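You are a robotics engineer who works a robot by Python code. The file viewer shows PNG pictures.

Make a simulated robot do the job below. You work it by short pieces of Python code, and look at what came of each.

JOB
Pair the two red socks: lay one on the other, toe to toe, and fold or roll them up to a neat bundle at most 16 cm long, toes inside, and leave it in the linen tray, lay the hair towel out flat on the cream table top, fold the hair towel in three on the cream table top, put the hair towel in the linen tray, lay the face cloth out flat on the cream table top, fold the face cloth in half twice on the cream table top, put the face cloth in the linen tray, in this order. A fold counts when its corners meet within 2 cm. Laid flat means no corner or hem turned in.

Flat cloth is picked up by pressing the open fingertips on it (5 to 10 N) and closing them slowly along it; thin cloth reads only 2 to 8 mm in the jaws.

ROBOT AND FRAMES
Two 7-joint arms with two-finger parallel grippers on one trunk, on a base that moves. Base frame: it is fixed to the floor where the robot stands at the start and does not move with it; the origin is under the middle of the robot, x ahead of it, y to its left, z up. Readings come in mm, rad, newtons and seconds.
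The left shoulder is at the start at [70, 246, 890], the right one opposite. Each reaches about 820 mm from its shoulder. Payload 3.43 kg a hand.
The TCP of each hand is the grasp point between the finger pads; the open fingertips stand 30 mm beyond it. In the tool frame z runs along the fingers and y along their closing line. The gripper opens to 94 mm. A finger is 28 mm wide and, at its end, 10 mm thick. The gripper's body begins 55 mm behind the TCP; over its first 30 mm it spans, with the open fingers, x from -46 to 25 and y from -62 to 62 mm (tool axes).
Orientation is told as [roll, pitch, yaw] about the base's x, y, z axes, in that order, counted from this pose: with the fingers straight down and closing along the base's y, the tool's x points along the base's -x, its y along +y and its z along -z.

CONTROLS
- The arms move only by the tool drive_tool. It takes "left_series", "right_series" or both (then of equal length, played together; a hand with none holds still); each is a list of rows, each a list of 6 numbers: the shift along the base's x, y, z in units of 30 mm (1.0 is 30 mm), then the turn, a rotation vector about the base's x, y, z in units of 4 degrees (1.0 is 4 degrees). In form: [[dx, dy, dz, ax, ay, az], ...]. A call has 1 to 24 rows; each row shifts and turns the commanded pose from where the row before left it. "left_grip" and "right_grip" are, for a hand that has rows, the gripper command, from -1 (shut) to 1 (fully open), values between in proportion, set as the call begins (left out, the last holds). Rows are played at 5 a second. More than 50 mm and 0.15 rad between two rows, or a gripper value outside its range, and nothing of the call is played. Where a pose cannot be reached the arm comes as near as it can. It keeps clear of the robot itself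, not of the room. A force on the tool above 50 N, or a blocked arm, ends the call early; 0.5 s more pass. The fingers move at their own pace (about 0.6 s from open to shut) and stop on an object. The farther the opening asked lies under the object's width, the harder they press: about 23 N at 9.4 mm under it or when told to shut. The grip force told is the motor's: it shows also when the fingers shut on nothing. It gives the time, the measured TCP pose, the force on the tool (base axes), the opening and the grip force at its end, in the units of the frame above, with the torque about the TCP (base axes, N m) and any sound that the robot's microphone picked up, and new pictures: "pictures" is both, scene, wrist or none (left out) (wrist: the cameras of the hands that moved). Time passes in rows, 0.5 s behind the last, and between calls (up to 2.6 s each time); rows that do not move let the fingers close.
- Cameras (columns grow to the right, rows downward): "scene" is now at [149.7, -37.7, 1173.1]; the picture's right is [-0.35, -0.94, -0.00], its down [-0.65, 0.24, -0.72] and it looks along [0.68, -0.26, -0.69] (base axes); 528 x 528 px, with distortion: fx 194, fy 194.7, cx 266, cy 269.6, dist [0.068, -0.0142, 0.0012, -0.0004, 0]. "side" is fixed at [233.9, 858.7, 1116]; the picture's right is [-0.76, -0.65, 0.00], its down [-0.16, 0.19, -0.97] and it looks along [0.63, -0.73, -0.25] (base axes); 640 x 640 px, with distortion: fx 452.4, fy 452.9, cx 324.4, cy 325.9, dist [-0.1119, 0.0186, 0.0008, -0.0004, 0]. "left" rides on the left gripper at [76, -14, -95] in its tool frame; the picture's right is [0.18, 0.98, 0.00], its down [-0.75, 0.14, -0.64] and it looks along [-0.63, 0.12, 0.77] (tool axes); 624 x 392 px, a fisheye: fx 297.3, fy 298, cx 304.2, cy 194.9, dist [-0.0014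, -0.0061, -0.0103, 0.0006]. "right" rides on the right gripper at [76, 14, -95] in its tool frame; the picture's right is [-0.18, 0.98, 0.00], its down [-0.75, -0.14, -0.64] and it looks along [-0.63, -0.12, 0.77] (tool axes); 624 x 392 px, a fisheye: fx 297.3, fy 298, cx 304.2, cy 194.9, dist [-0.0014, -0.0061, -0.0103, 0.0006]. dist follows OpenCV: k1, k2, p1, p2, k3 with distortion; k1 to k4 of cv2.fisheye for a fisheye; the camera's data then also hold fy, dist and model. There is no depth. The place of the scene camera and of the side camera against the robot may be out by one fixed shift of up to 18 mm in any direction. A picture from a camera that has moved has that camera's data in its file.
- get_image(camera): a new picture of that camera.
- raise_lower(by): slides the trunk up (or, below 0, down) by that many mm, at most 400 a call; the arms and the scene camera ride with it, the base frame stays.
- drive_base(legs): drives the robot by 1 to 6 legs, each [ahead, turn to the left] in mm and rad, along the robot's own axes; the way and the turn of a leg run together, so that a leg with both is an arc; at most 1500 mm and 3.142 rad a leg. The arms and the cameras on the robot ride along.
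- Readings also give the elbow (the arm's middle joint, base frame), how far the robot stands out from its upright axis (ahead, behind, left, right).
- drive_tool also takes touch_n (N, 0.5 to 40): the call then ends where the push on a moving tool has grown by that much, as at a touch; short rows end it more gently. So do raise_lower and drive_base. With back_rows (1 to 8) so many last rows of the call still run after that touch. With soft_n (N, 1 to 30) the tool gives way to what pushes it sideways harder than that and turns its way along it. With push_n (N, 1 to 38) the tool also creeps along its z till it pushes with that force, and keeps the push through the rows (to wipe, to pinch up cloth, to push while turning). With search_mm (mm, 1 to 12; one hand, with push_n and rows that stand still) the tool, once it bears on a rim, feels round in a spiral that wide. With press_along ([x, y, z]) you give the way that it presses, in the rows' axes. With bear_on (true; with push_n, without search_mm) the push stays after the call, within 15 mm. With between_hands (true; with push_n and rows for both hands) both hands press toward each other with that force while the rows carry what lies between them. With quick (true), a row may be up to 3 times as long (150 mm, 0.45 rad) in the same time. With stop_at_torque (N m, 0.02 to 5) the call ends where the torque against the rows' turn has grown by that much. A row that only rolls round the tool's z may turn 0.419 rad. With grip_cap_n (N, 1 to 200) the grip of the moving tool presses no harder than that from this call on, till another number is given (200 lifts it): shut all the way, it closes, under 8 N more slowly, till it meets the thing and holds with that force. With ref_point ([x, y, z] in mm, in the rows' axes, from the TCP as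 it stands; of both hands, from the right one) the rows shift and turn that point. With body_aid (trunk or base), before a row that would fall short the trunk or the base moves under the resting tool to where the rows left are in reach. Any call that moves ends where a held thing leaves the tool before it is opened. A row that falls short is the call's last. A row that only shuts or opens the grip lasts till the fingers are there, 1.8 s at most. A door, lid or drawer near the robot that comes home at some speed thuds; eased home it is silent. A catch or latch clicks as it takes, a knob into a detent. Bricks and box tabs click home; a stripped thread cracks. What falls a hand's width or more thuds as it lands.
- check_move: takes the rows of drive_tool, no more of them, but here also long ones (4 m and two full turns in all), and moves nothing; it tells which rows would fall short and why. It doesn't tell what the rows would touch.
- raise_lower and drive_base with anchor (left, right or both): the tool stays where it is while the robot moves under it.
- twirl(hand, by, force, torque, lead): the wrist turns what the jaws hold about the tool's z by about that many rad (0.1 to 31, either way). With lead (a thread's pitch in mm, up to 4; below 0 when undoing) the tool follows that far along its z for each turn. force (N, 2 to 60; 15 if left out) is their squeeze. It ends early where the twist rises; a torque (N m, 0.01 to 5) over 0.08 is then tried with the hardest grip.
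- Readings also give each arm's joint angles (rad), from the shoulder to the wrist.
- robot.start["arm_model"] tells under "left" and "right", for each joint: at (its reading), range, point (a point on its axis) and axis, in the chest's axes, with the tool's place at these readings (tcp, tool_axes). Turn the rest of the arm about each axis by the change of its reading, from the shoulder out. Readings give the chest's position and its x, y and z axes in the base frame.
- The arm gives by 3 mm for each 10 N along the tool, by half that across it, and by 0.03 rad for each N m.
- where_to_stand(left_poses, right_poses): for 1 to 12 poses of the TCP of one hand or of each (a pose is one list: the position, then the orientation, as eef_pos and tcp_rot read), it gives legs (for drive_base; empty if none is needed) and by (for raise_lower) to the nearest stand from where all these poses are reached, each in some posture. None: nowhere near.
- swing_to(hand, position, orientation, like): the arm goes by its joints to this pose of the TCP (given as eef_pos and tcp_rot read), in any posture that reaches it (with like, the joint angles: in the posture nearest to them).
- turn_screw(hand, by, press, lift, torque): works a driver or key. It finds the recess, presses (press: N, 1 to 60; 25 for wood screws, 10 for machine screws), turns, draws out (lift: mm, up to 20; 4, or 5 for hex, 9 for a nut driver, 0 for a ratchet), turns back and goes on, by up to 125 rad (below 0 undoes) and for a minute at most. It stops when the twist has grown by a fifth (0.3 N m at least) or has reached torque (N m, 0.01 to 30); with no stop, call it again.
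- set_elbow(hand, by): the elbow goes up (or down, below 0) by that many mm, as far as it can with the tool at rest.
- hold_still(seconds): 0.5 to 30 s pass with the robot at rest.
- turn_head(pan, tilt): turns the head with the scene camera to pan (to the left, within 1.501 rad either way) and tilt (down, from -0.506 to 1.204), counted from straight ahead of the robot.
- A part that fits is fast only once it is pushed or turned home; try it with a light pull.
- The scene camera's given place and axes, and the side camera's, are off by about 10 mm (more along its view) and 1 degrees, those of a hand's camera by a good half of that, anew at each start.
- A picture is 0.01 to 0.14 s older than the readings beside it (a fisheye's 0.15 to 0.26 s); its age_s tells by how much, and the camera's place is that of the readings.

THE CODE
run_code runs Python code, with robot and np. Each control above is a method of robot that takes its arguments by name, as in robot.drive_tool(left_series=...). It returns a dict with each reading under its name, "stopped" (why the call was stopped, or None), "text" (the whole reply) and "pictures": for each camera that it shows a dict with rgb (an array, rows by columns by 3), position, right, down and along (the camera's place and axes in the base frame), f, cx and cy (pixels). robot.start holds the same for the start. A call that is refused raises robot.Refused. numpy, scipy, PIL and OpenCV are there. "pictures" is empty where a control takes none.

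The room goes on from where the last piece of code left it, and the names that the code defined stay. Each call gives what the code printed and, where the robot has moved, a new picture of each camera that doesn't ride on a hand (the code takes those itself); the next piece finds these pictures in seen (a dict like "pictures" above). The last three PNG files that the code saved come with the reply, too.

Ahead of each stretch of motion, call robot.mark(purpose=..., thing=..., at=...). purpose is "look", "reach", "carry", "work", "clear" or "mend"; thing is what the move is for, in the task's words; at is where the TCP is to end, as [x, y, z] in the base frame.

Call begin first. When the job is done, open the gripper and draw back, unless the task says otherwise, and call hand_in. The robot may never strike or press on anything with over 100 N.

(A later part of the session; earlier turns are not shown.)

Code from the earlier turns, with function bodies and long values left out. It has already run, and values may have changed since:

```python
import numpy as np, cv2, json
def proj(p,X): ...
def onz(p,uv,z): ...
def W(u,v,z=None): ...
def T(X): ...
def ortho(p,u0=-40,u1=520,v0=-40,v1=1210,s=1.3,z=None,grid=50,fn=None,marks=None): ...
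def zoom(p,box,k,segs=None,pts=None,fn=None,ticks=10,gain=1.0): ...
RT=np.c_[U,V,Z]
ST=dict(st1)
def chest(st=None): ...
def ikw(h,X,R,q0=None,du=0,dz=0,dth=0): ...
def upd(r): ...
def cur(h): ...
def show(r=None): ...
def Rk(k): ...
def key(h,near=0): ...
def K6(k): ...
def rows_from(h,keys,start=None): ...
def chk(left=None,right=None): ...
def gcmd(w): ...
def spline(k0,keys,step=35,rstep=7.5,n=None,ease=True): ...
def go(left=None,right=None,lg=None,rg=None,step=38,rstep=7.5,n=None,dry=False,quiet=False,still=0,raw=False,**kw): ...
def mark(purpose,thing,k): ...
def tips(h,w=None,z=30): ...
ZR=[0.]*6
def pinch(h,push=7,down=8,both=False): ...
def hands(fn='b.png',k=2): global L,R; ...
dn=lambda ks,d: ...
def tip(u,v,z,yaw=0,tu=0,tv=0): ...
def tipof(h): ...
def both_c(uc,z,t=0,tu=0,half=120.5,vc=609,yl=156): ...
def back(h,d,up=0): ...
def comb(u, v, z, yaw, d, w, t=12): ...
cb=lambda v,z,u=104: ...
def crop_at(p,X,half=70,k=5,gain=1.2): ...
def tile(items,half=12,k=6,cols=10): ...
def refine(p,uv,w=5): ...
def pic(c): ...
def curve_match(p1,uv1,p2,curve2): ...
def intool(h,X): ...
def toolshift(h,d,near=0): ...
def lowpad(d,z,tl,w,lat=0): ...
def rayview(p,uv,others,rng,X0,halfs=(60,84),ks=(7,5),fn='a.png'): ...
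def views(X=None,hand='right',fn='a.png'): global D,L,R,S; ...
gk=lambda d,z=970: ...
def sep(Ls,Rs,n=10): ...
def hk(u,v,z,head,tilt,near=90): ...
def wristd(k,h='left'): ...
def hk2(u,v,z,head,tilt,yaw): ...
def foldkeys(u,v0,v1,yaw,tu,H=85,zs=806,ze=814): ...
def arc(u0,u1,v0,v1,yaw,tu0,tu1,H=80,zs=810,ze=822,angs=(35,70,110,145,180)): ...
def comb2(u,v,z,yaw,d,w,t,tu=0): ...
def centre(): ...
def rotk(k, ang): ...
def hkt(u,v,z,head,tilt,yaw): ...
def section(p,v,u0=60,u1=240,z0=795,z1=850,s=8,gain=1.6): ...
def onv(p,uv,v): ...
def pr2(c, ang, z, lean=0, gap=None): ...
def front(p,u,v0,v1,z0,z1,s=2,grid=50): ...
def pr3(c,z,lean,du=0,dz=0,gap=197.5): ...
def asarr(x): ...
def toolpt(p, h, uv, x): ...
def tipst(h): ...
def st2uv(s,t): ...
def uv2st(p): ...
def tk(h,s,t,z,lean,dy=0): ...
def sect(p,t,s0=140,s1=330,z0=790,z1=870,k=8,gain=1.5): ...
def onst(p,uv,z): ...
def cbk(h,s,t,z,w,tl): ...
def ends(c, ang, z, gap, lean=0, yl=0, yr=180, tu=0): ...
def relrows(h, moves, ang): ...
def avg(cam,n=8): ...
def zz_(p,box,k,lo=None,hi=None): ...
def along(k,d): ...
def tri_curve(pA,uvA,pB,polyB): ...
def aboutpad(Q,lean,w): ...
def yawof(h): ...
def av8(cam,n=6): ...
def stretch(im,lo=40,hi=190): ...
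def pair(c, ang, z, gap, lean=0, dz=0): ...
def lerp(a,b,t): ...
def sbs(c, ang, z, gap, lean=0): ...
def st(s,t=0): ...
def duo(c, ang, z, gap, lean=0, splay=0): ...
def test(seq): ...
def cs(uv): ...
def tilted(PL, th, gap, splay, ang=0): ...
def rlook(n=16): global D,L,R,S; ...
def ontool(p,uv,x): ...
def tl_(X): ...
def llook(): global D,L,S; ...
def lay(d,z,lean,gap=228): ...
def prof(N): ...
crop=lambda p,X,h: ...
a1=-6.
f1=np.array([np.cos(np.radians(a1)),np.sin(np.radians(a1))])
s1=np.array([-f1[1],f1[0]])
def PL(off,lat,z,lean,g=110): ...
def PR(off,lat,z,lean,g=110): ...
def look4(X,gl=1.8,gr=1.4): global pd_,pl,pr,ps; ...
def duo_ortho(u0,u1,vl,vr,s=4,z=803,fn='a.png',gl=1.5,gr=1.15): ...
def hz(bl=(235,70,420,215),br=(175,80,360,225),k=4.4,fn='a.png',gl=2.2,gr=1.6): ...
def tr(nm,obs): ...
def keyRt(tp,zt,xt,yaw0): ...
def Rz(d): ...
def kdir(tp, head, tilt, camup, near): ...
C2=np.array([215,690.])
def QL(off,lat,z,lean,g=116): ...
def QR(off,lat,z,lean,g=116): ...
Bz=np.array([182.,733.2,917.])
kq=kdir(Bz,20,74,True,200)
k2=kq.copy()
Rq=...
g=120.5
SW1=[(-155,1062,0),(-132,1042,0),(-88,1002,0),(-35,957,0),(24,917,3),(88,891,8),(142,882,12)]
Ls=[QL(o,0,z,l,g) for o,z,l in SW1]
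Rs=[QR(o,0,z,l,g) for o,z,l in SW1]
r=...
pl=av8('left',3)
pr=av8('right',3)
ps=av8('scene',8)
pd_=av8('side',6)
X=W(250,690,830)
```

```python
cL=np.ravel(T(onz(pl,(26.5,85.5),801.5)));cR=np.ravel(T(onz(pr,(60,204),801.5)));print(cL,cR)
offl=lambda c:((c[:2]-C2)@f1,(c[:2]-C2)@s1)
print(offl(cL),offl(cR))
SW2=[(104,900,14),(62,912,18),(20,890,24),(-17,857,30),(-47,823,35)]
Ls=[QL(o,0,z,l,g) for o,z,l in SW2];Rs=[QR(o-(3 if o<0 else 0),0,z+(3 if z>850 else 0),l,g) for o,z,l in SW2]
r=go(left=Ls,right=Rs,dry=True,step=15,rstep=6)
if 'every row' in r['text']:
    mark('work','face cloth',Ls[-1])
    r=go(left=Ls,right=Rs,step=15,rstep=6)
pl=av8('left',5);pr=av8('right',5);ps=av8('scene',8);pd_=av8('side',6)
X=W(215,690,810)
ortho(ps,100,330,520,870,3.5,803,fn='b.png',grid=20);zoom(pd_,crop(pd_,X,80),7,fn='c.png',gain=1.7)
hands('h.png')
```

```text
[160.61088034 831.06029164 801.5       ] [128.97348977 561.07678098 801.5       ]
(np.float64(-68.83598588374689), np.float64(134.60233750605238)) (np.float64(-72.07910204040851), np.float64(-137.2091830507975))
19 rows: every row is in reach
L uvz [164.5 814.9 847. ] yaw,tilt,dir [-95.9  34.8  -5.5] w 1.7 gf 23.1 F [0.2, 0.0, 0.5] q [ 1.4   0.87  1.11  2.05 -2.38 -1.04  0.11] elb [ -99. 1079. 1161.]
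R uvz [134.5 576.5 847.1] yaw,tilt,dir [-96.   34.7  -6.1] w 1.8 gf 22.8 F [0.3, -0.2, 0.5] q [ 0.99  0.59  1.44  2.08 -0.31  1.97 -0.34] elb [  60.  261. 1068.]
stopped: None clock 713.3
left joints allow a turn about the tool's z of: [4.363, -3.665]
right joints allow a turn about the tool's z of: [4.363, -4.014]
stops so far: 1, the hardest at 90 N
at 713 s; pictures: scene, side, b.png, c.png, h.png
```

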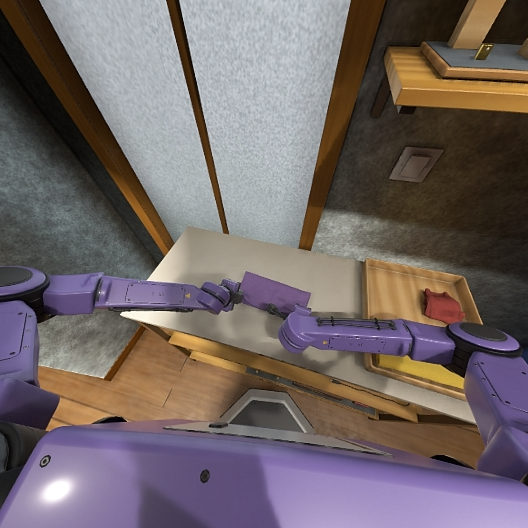

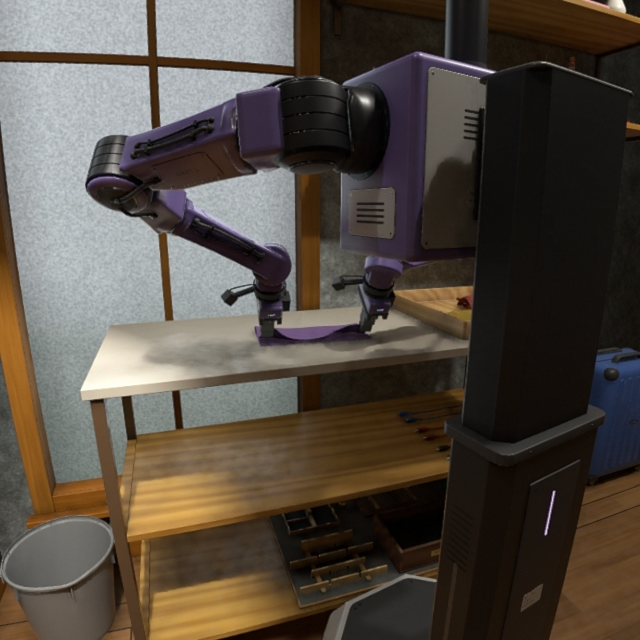

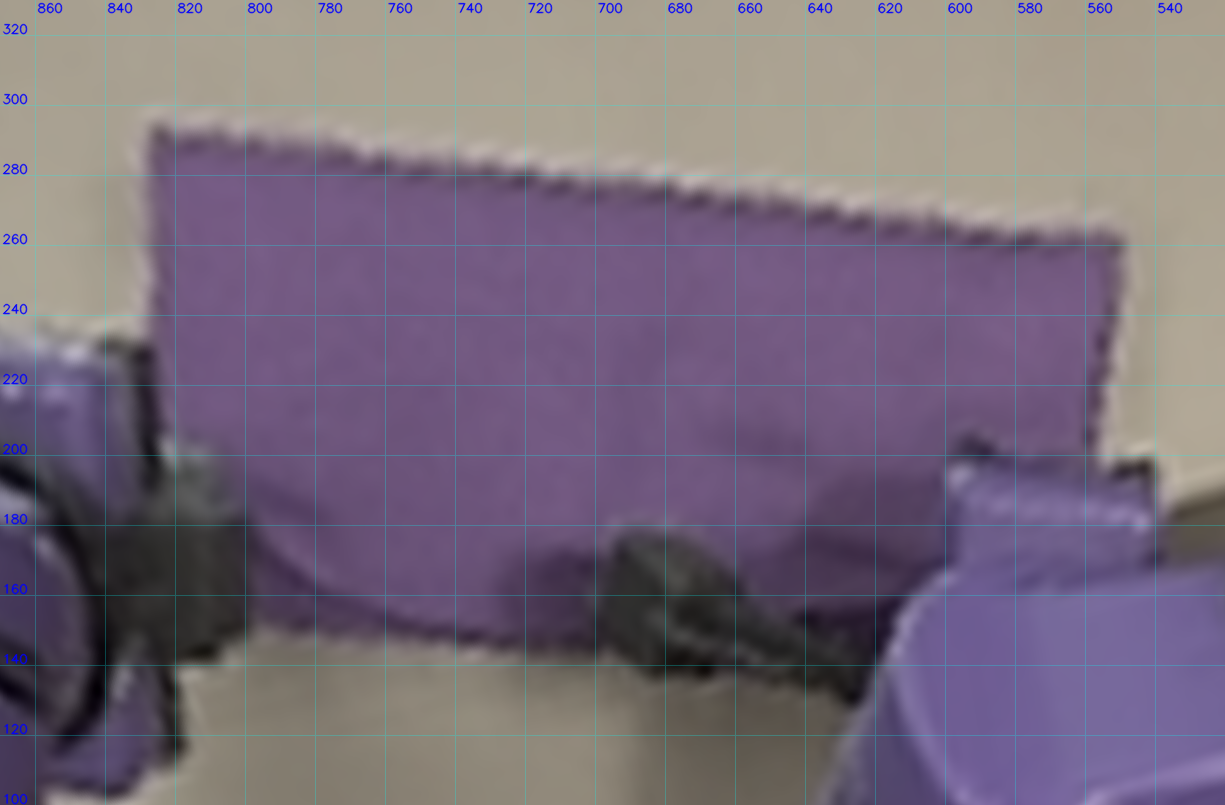

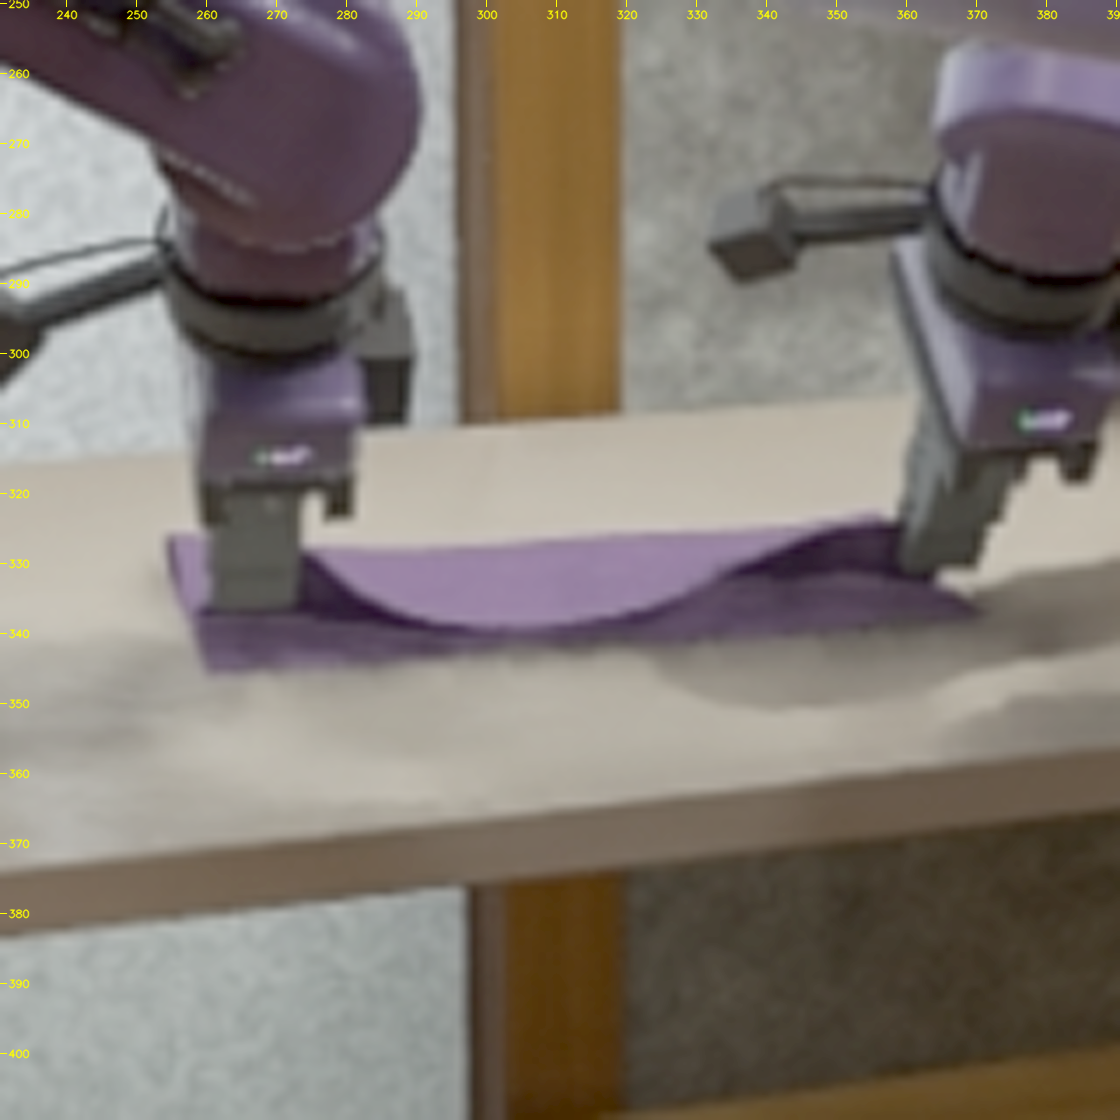

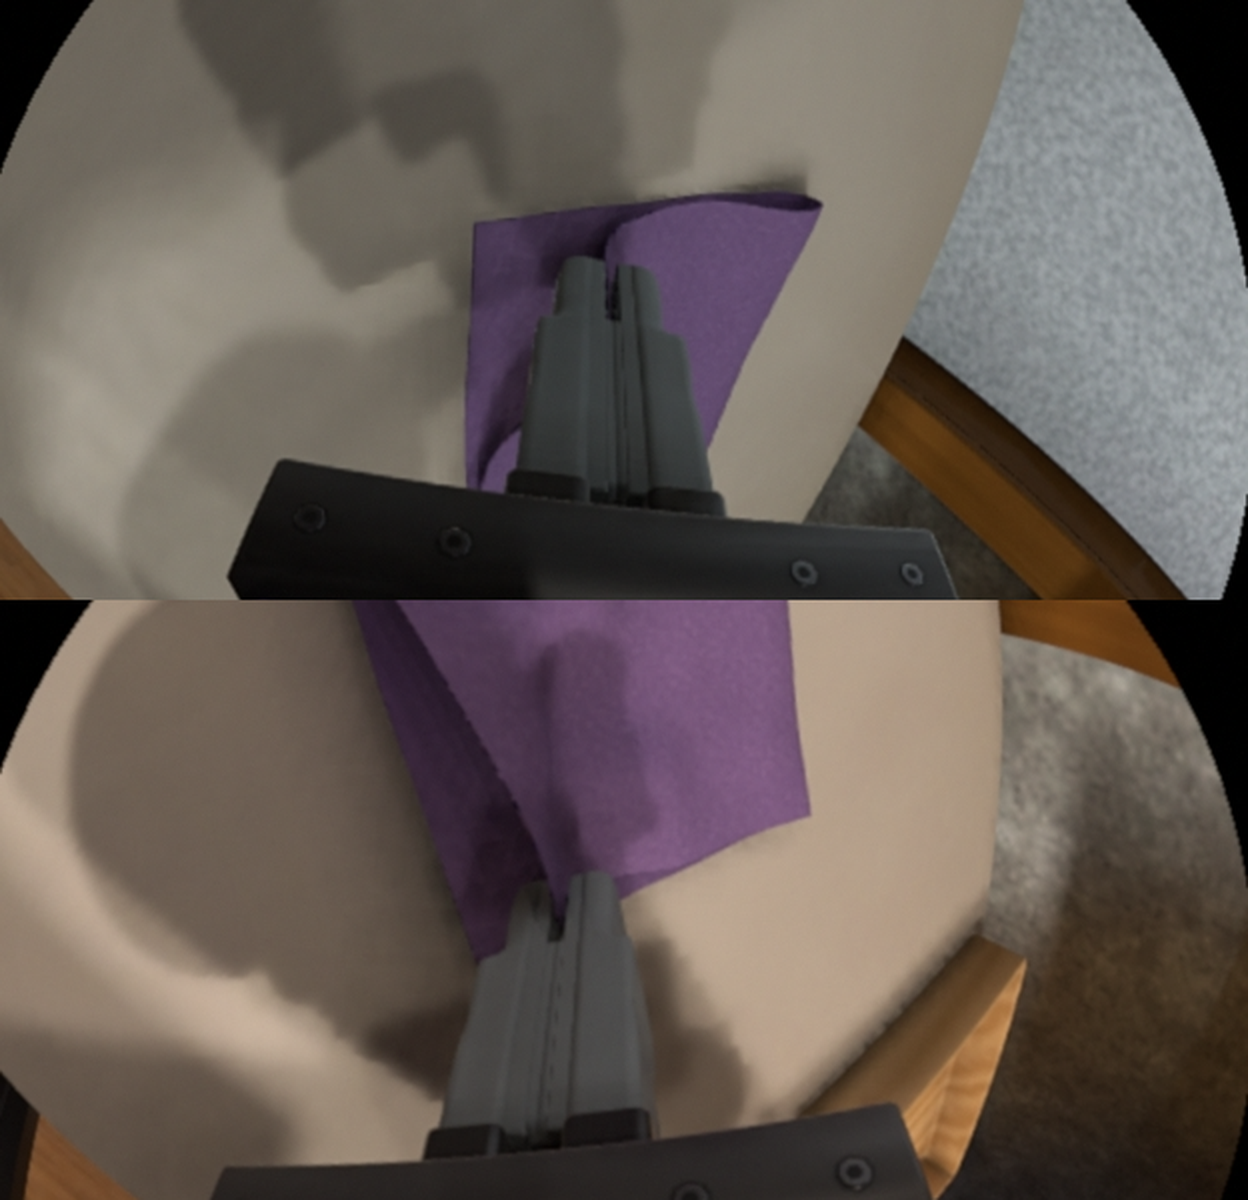

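```python
cL=np.ravel(T(onz(pl,(237,111.5),801.5)));fL=np.ravel(T(onz(pl,(411,102),806)));fR=np.ravel(T(onz(pr,(405.5,107.5),805)))
print('lower L',cL,'fold L',fL,'fold R',fR);print([np.round(offl(c),1) for c in (cL,fL,fR)])
for px in [(177,0),(205,90),(238,181)]: print('lower hem',np.round(offl(np.ravel(T(onz(pr,px,801.5)))),1))
print('tips',[np.round(offl(along(key(h,n),30)),1) for h,n in (('left',-96),('right',264))])
```

```text
lower L [155.51023646 833.90156012 801.5       ] fold L [299.32926794 816.72522936 806.        ] fold R [261.24099551 546.86350407 805.        ]
[array([-74.2, 136.9]), array([ 70.6, 134.8]), array([  60.9, -137.5])]
lower hem [-72.2 -32.1]
lower hem [-72.7 -76.6]
lower hem [ -73.3 -129.7]
tips [array([-46.2, 119.1]), array([ -51.1, -121.3])]
at 713 s; pictures: none, as the robot has not moved
```

```python
Ls=[QL(-53,0,817,36,123)];Rs=[QR(-53,0,817,36,124.5)]
r=go(left=Ls,right=Rs,step=5,rstep=6)
CP2=C2-6*f1
l2,r2=duo(CP2,a1+90,880,98,0,2)
print(l2.round(),r2.round())
pl=av8('left',5);pr=av8('right',5);pd_=av8('side',6)
zoom(pd_,crop(pd_,W(215,690,810),80),7,fn='c.png',gain=1.7)
hands('h.png')
```

```text
L uvz [157.  821.1 840.8] yaw,tilt,dir [-96.3  36.2  -6.2] w 1.7 gf 23.2 F [-0.5, 0.4, 0.5] q [ 1.37  0.9   1.1   2.06 -2.46 -1.01  0.12] elb [-104. 1083. 1160.]
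R uvz [131.6 573.8 841.6] yaw,tilt,dir [-95.9  36.3  -5.8] w 1.8 gf 22.8 F [0.4, 0.3, 0.1] q [ 0.98  0.59  1.41  2.08 -0.35  1.98 -0.31] elb [  63.  259. 1067.]
stopped: None clock 714.7
left joints allow a turn about the tool's z of: [4.363, -3.665]
right joints allow a turn about the tool's z of: [4.189, -4.014]
stops so far: 1, the hardest at 90 N
[159. 696. 910.  -6.   2.  -0.] [259. 685. 910. 174.  -2.   0.]
at 715 s; pictures: scene, side, c.png, h.png
```

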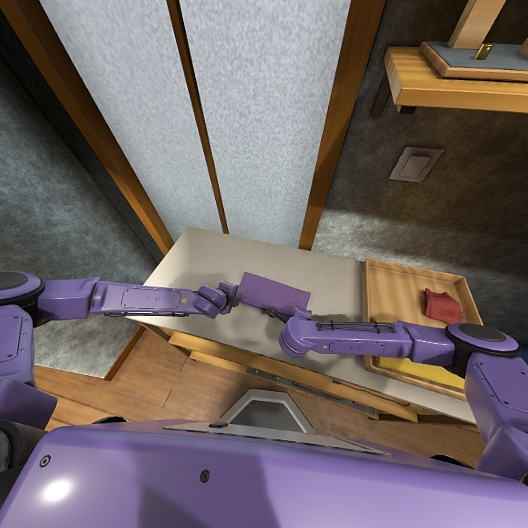

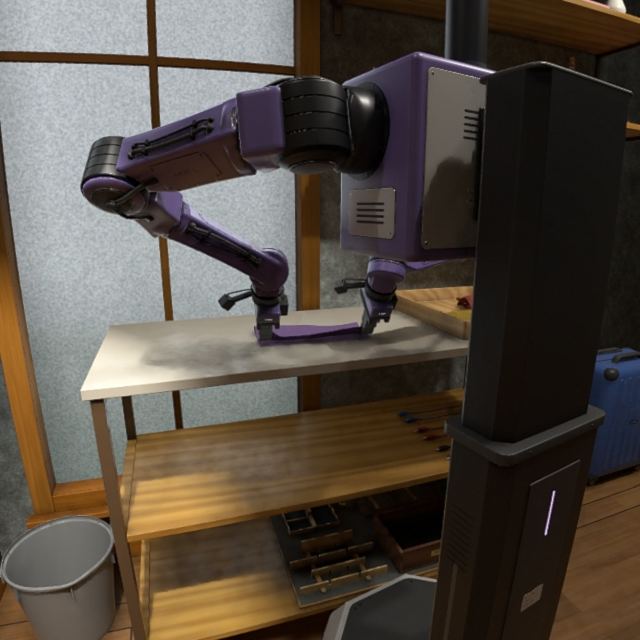

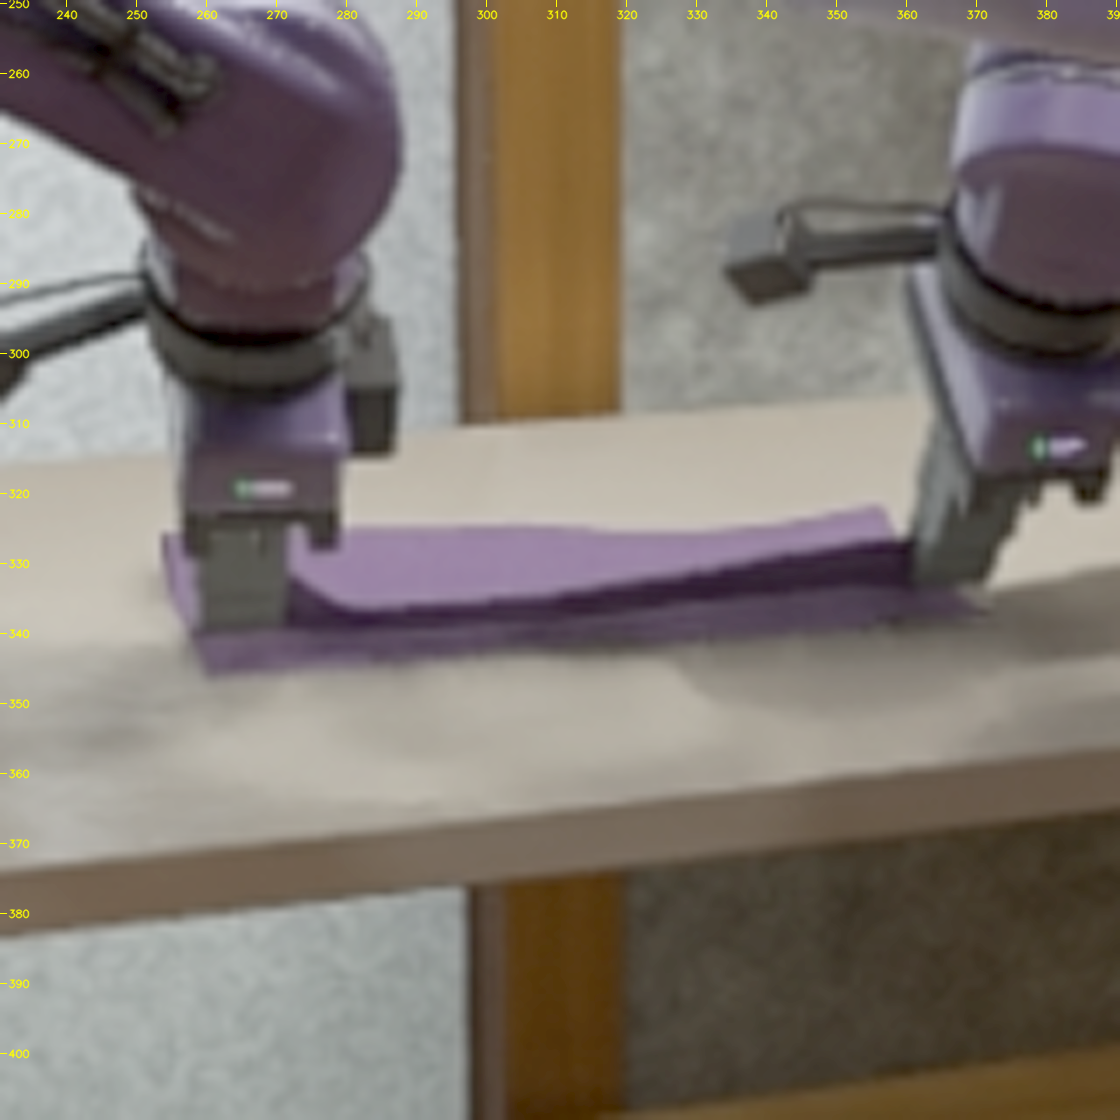

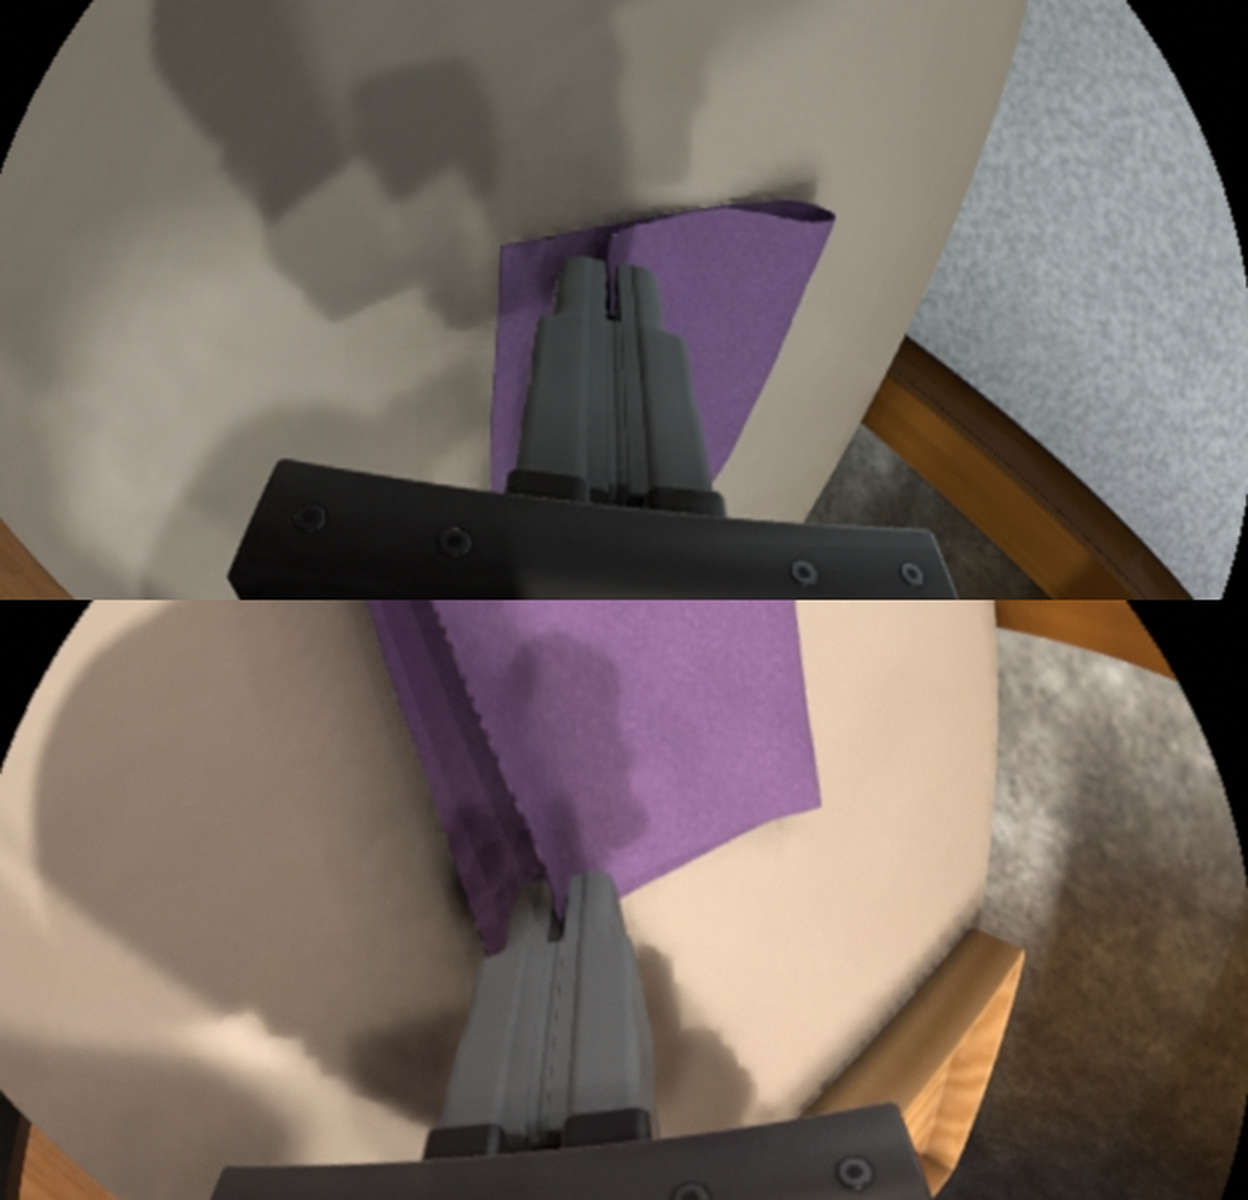

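```python
l2,r2=duo(CP2,a1+90,895,100,0,2)
Ls=[QL(-76,0,843,31,123),tip(140,800,885,-72,16,0),l2]
Rs=[QR(-76,0,843,31,124.5),tip(165,580,893,238,14,0),r2]
r=go(left=Ls,right=Rs,dry=True,step=24,rstep=7.5)
if 'every row' in r['text']:
    mark('clear','face cloth',Ls[-1])
    upd(robot.drive_tool(left_series=[ZR],right_series=[ZR],left_grip=gcmd(16),right_grip=gcmd(16)))
    r=go(left=Ls,right=Rs,step=24,rstep=7.5)
pl=av8('left',6);pr=av8('right',6);ps=av8('scene',8);pd_=av8('side',6)
zoom(pd_,crop(pd_,W(215,690,810),80),7,fn='c.png',gain=1.7)
ortho(pl,100,330,520,870,3.5,803,fn='a.png',grid=20)
ortho(pr,100,330,520,870,3.5,803,fn='b.png',grid=20)
```

```text
18 rows: every row is in reach
L uvz [158.3 694.6 925.8] yaw,tilt,dir [-5.7  1.9 -7.5] w 15.9 gf 0.0 F [0.0, 0.0, 0.1] q [ 1.67  0.39  1.19  1.75 -1.16 -1.42  1.48] elb [-1.000e+00  9.760e+02  1.228e+03]
R uvz [259.5 685.1 924.6] yaw,tilt,dir [173.9   2.4 169.8] w 15.9 gf 0.0 F [-0.3, 1.0, 0.0] q [1.02 0.07 2.13 1.16 0.12 2.2  0.38] elb [  77.  406. 1074.]
stopped: None clock 719.4
left joints allow a turn about the tool's z of: [4.538, -2.443]
right joints allow a turn about the tool's z of: [2.967, -3.665]
stops so far: 1, the hardest at 90 N
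at 719 s; pictures: scene, side, c.png, a.png, b.png
```

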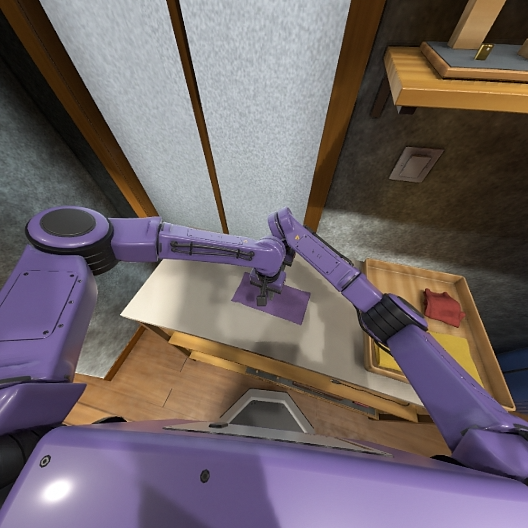

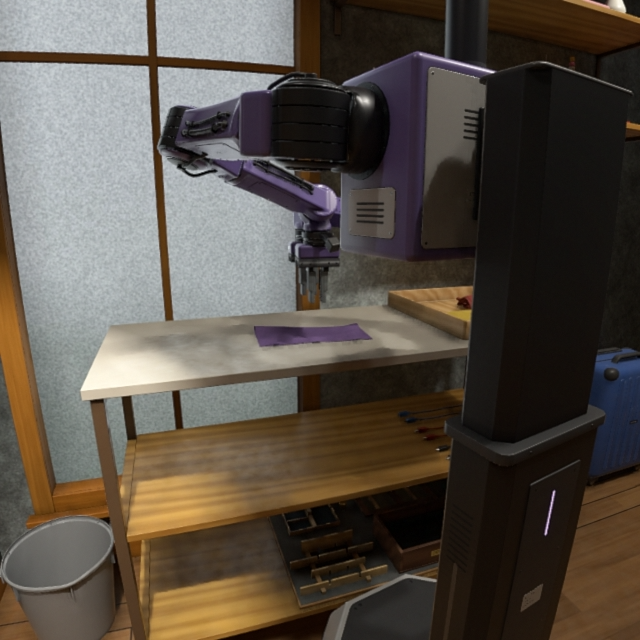

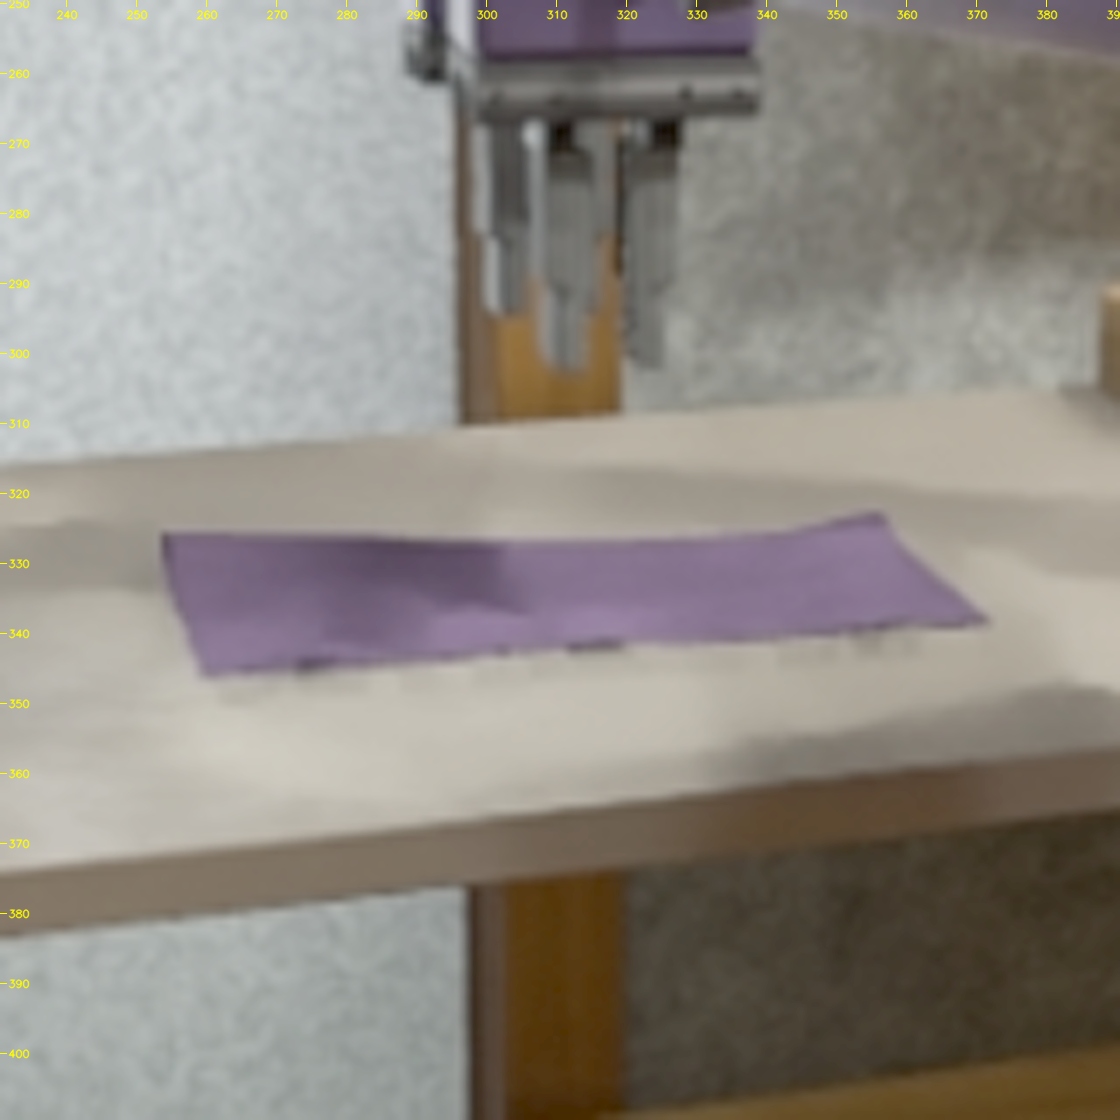

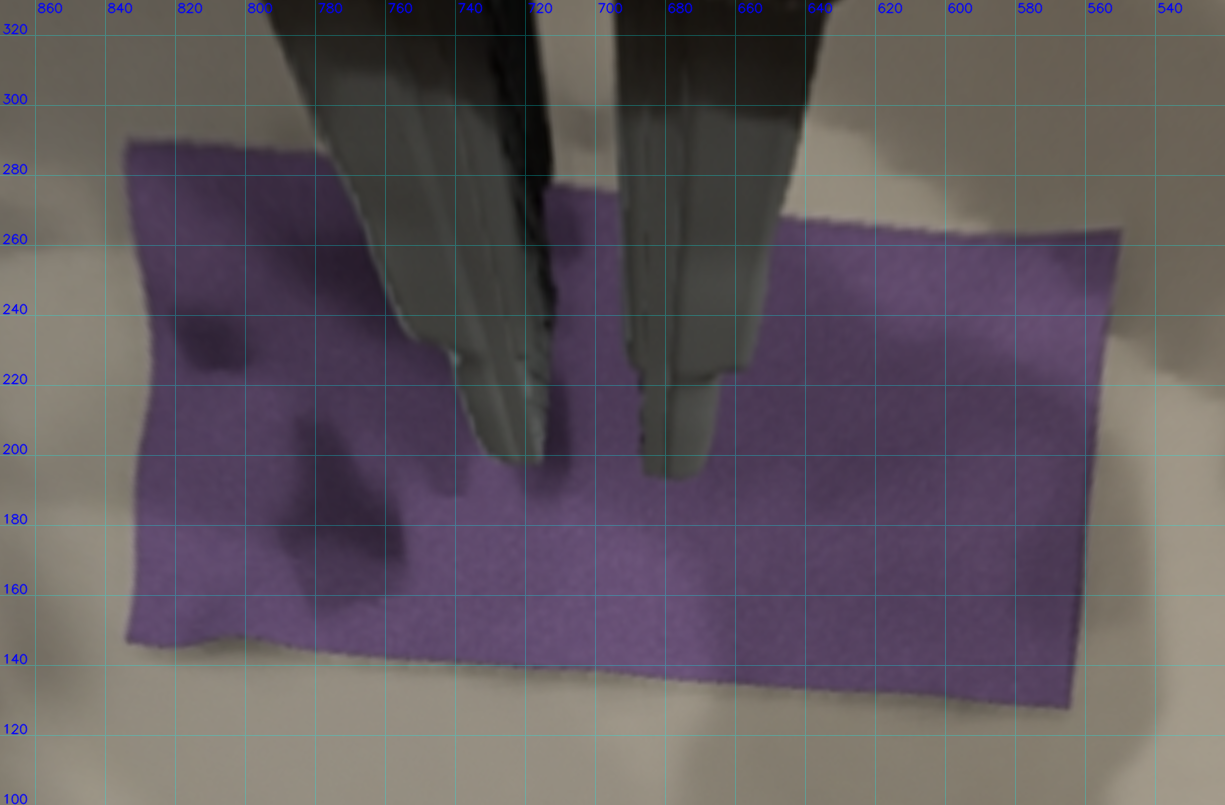

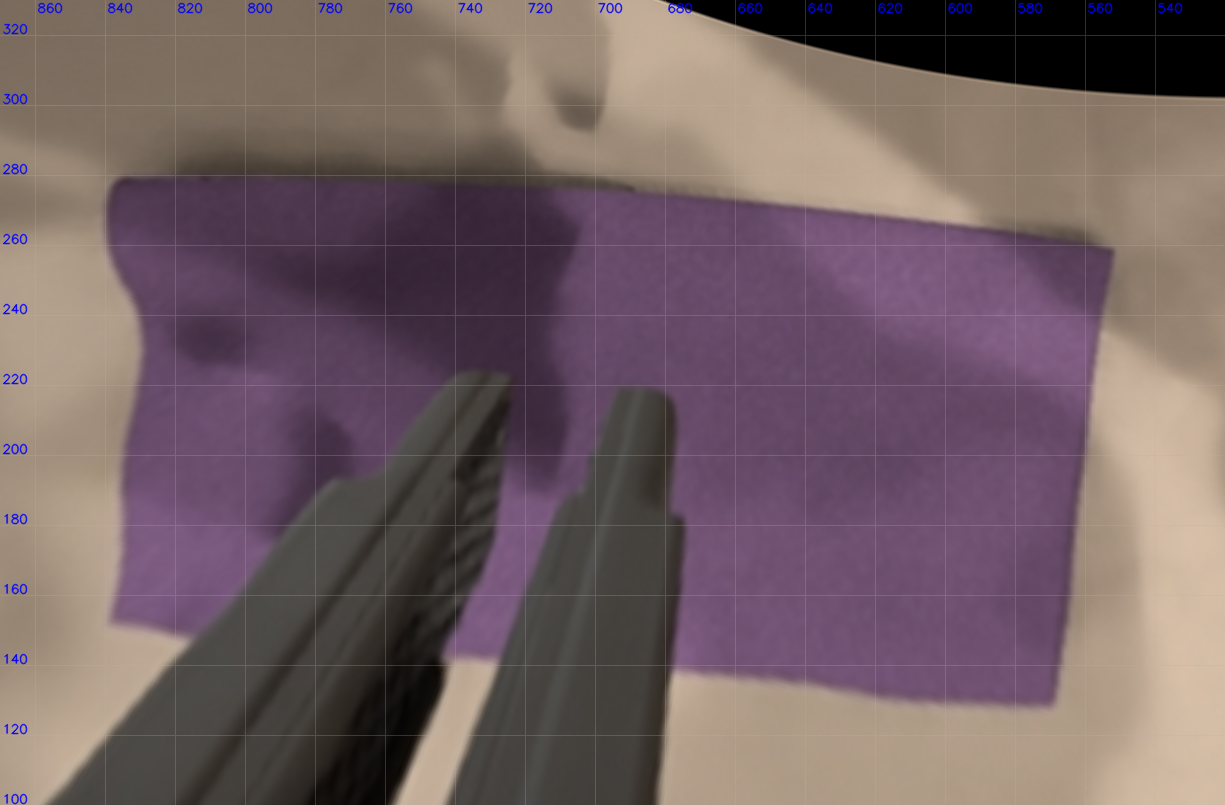

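```python
upd(robot.hold_still(seconds=1.0))
CP2=C2-5.5*f1+2.2*s1
seq=[duo(CP2,a1+90,850,98,0,2),duo(CP2,a1+90,811,97,0,2)]
Ls=[a for a,b in seq];Rs=[b for a,b in seq]
r=go(left=Ls,right=Rs,dry=True,step=22,rstep=6)
if 'every row' in r['text']:
    mark('reach','face cloth',Ls[-1])
    r=go(left=Ls,right=Rs,lg=42,rg=42,step=22,rstep=6)
pl=av8('left',5);pr=av8('right',5)
ortho(pl,100,330,520,870,3.5,803,fn='a.png',grid=20)
ortho(pr,100,330,520,870,3.5,803,fn='b.png',grid=20)
print('tips',[np.round(offl(along(key(h,n),30)),1) for h,n in (('left',-6),('right',174))])
hands('h.png')
```

```text
5 rows: every row is in reach
L uvz [160.1 699.7 841.8] yaw,tilt,dir [-6.1  2.  -2.9] w 41.7 gf 0.1 F [0.8, -0.1, 0.0] q [ 1.51  0.34  1.13  1.64 -1.34 -1.3   1.43] elb [   7.  961. 1181.]
R uvz [260.2 687.1 840.8] yaw,tilt,dir [174.    1.8 179.5] w 42.0 gf 0.1 F [0.6, -0.6, 0.9] q [0.91 0.   2.14 1.01 0.1  1.97 0.42] elb [  59.  423. 1044.]
stopped: None clock 722.0
left joints allow a turn about the tool's z of: [2.967, -2.443]
right joints allow a turn about the tool's z of: [1.745, -2.967]
stops so far: 1, the hardest at 90 N
tips [array([-54.6,   4. ]), array([44.3,  1.8])]
at 722 s; pictures: scene, side, a.png, b.png, h.png
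```

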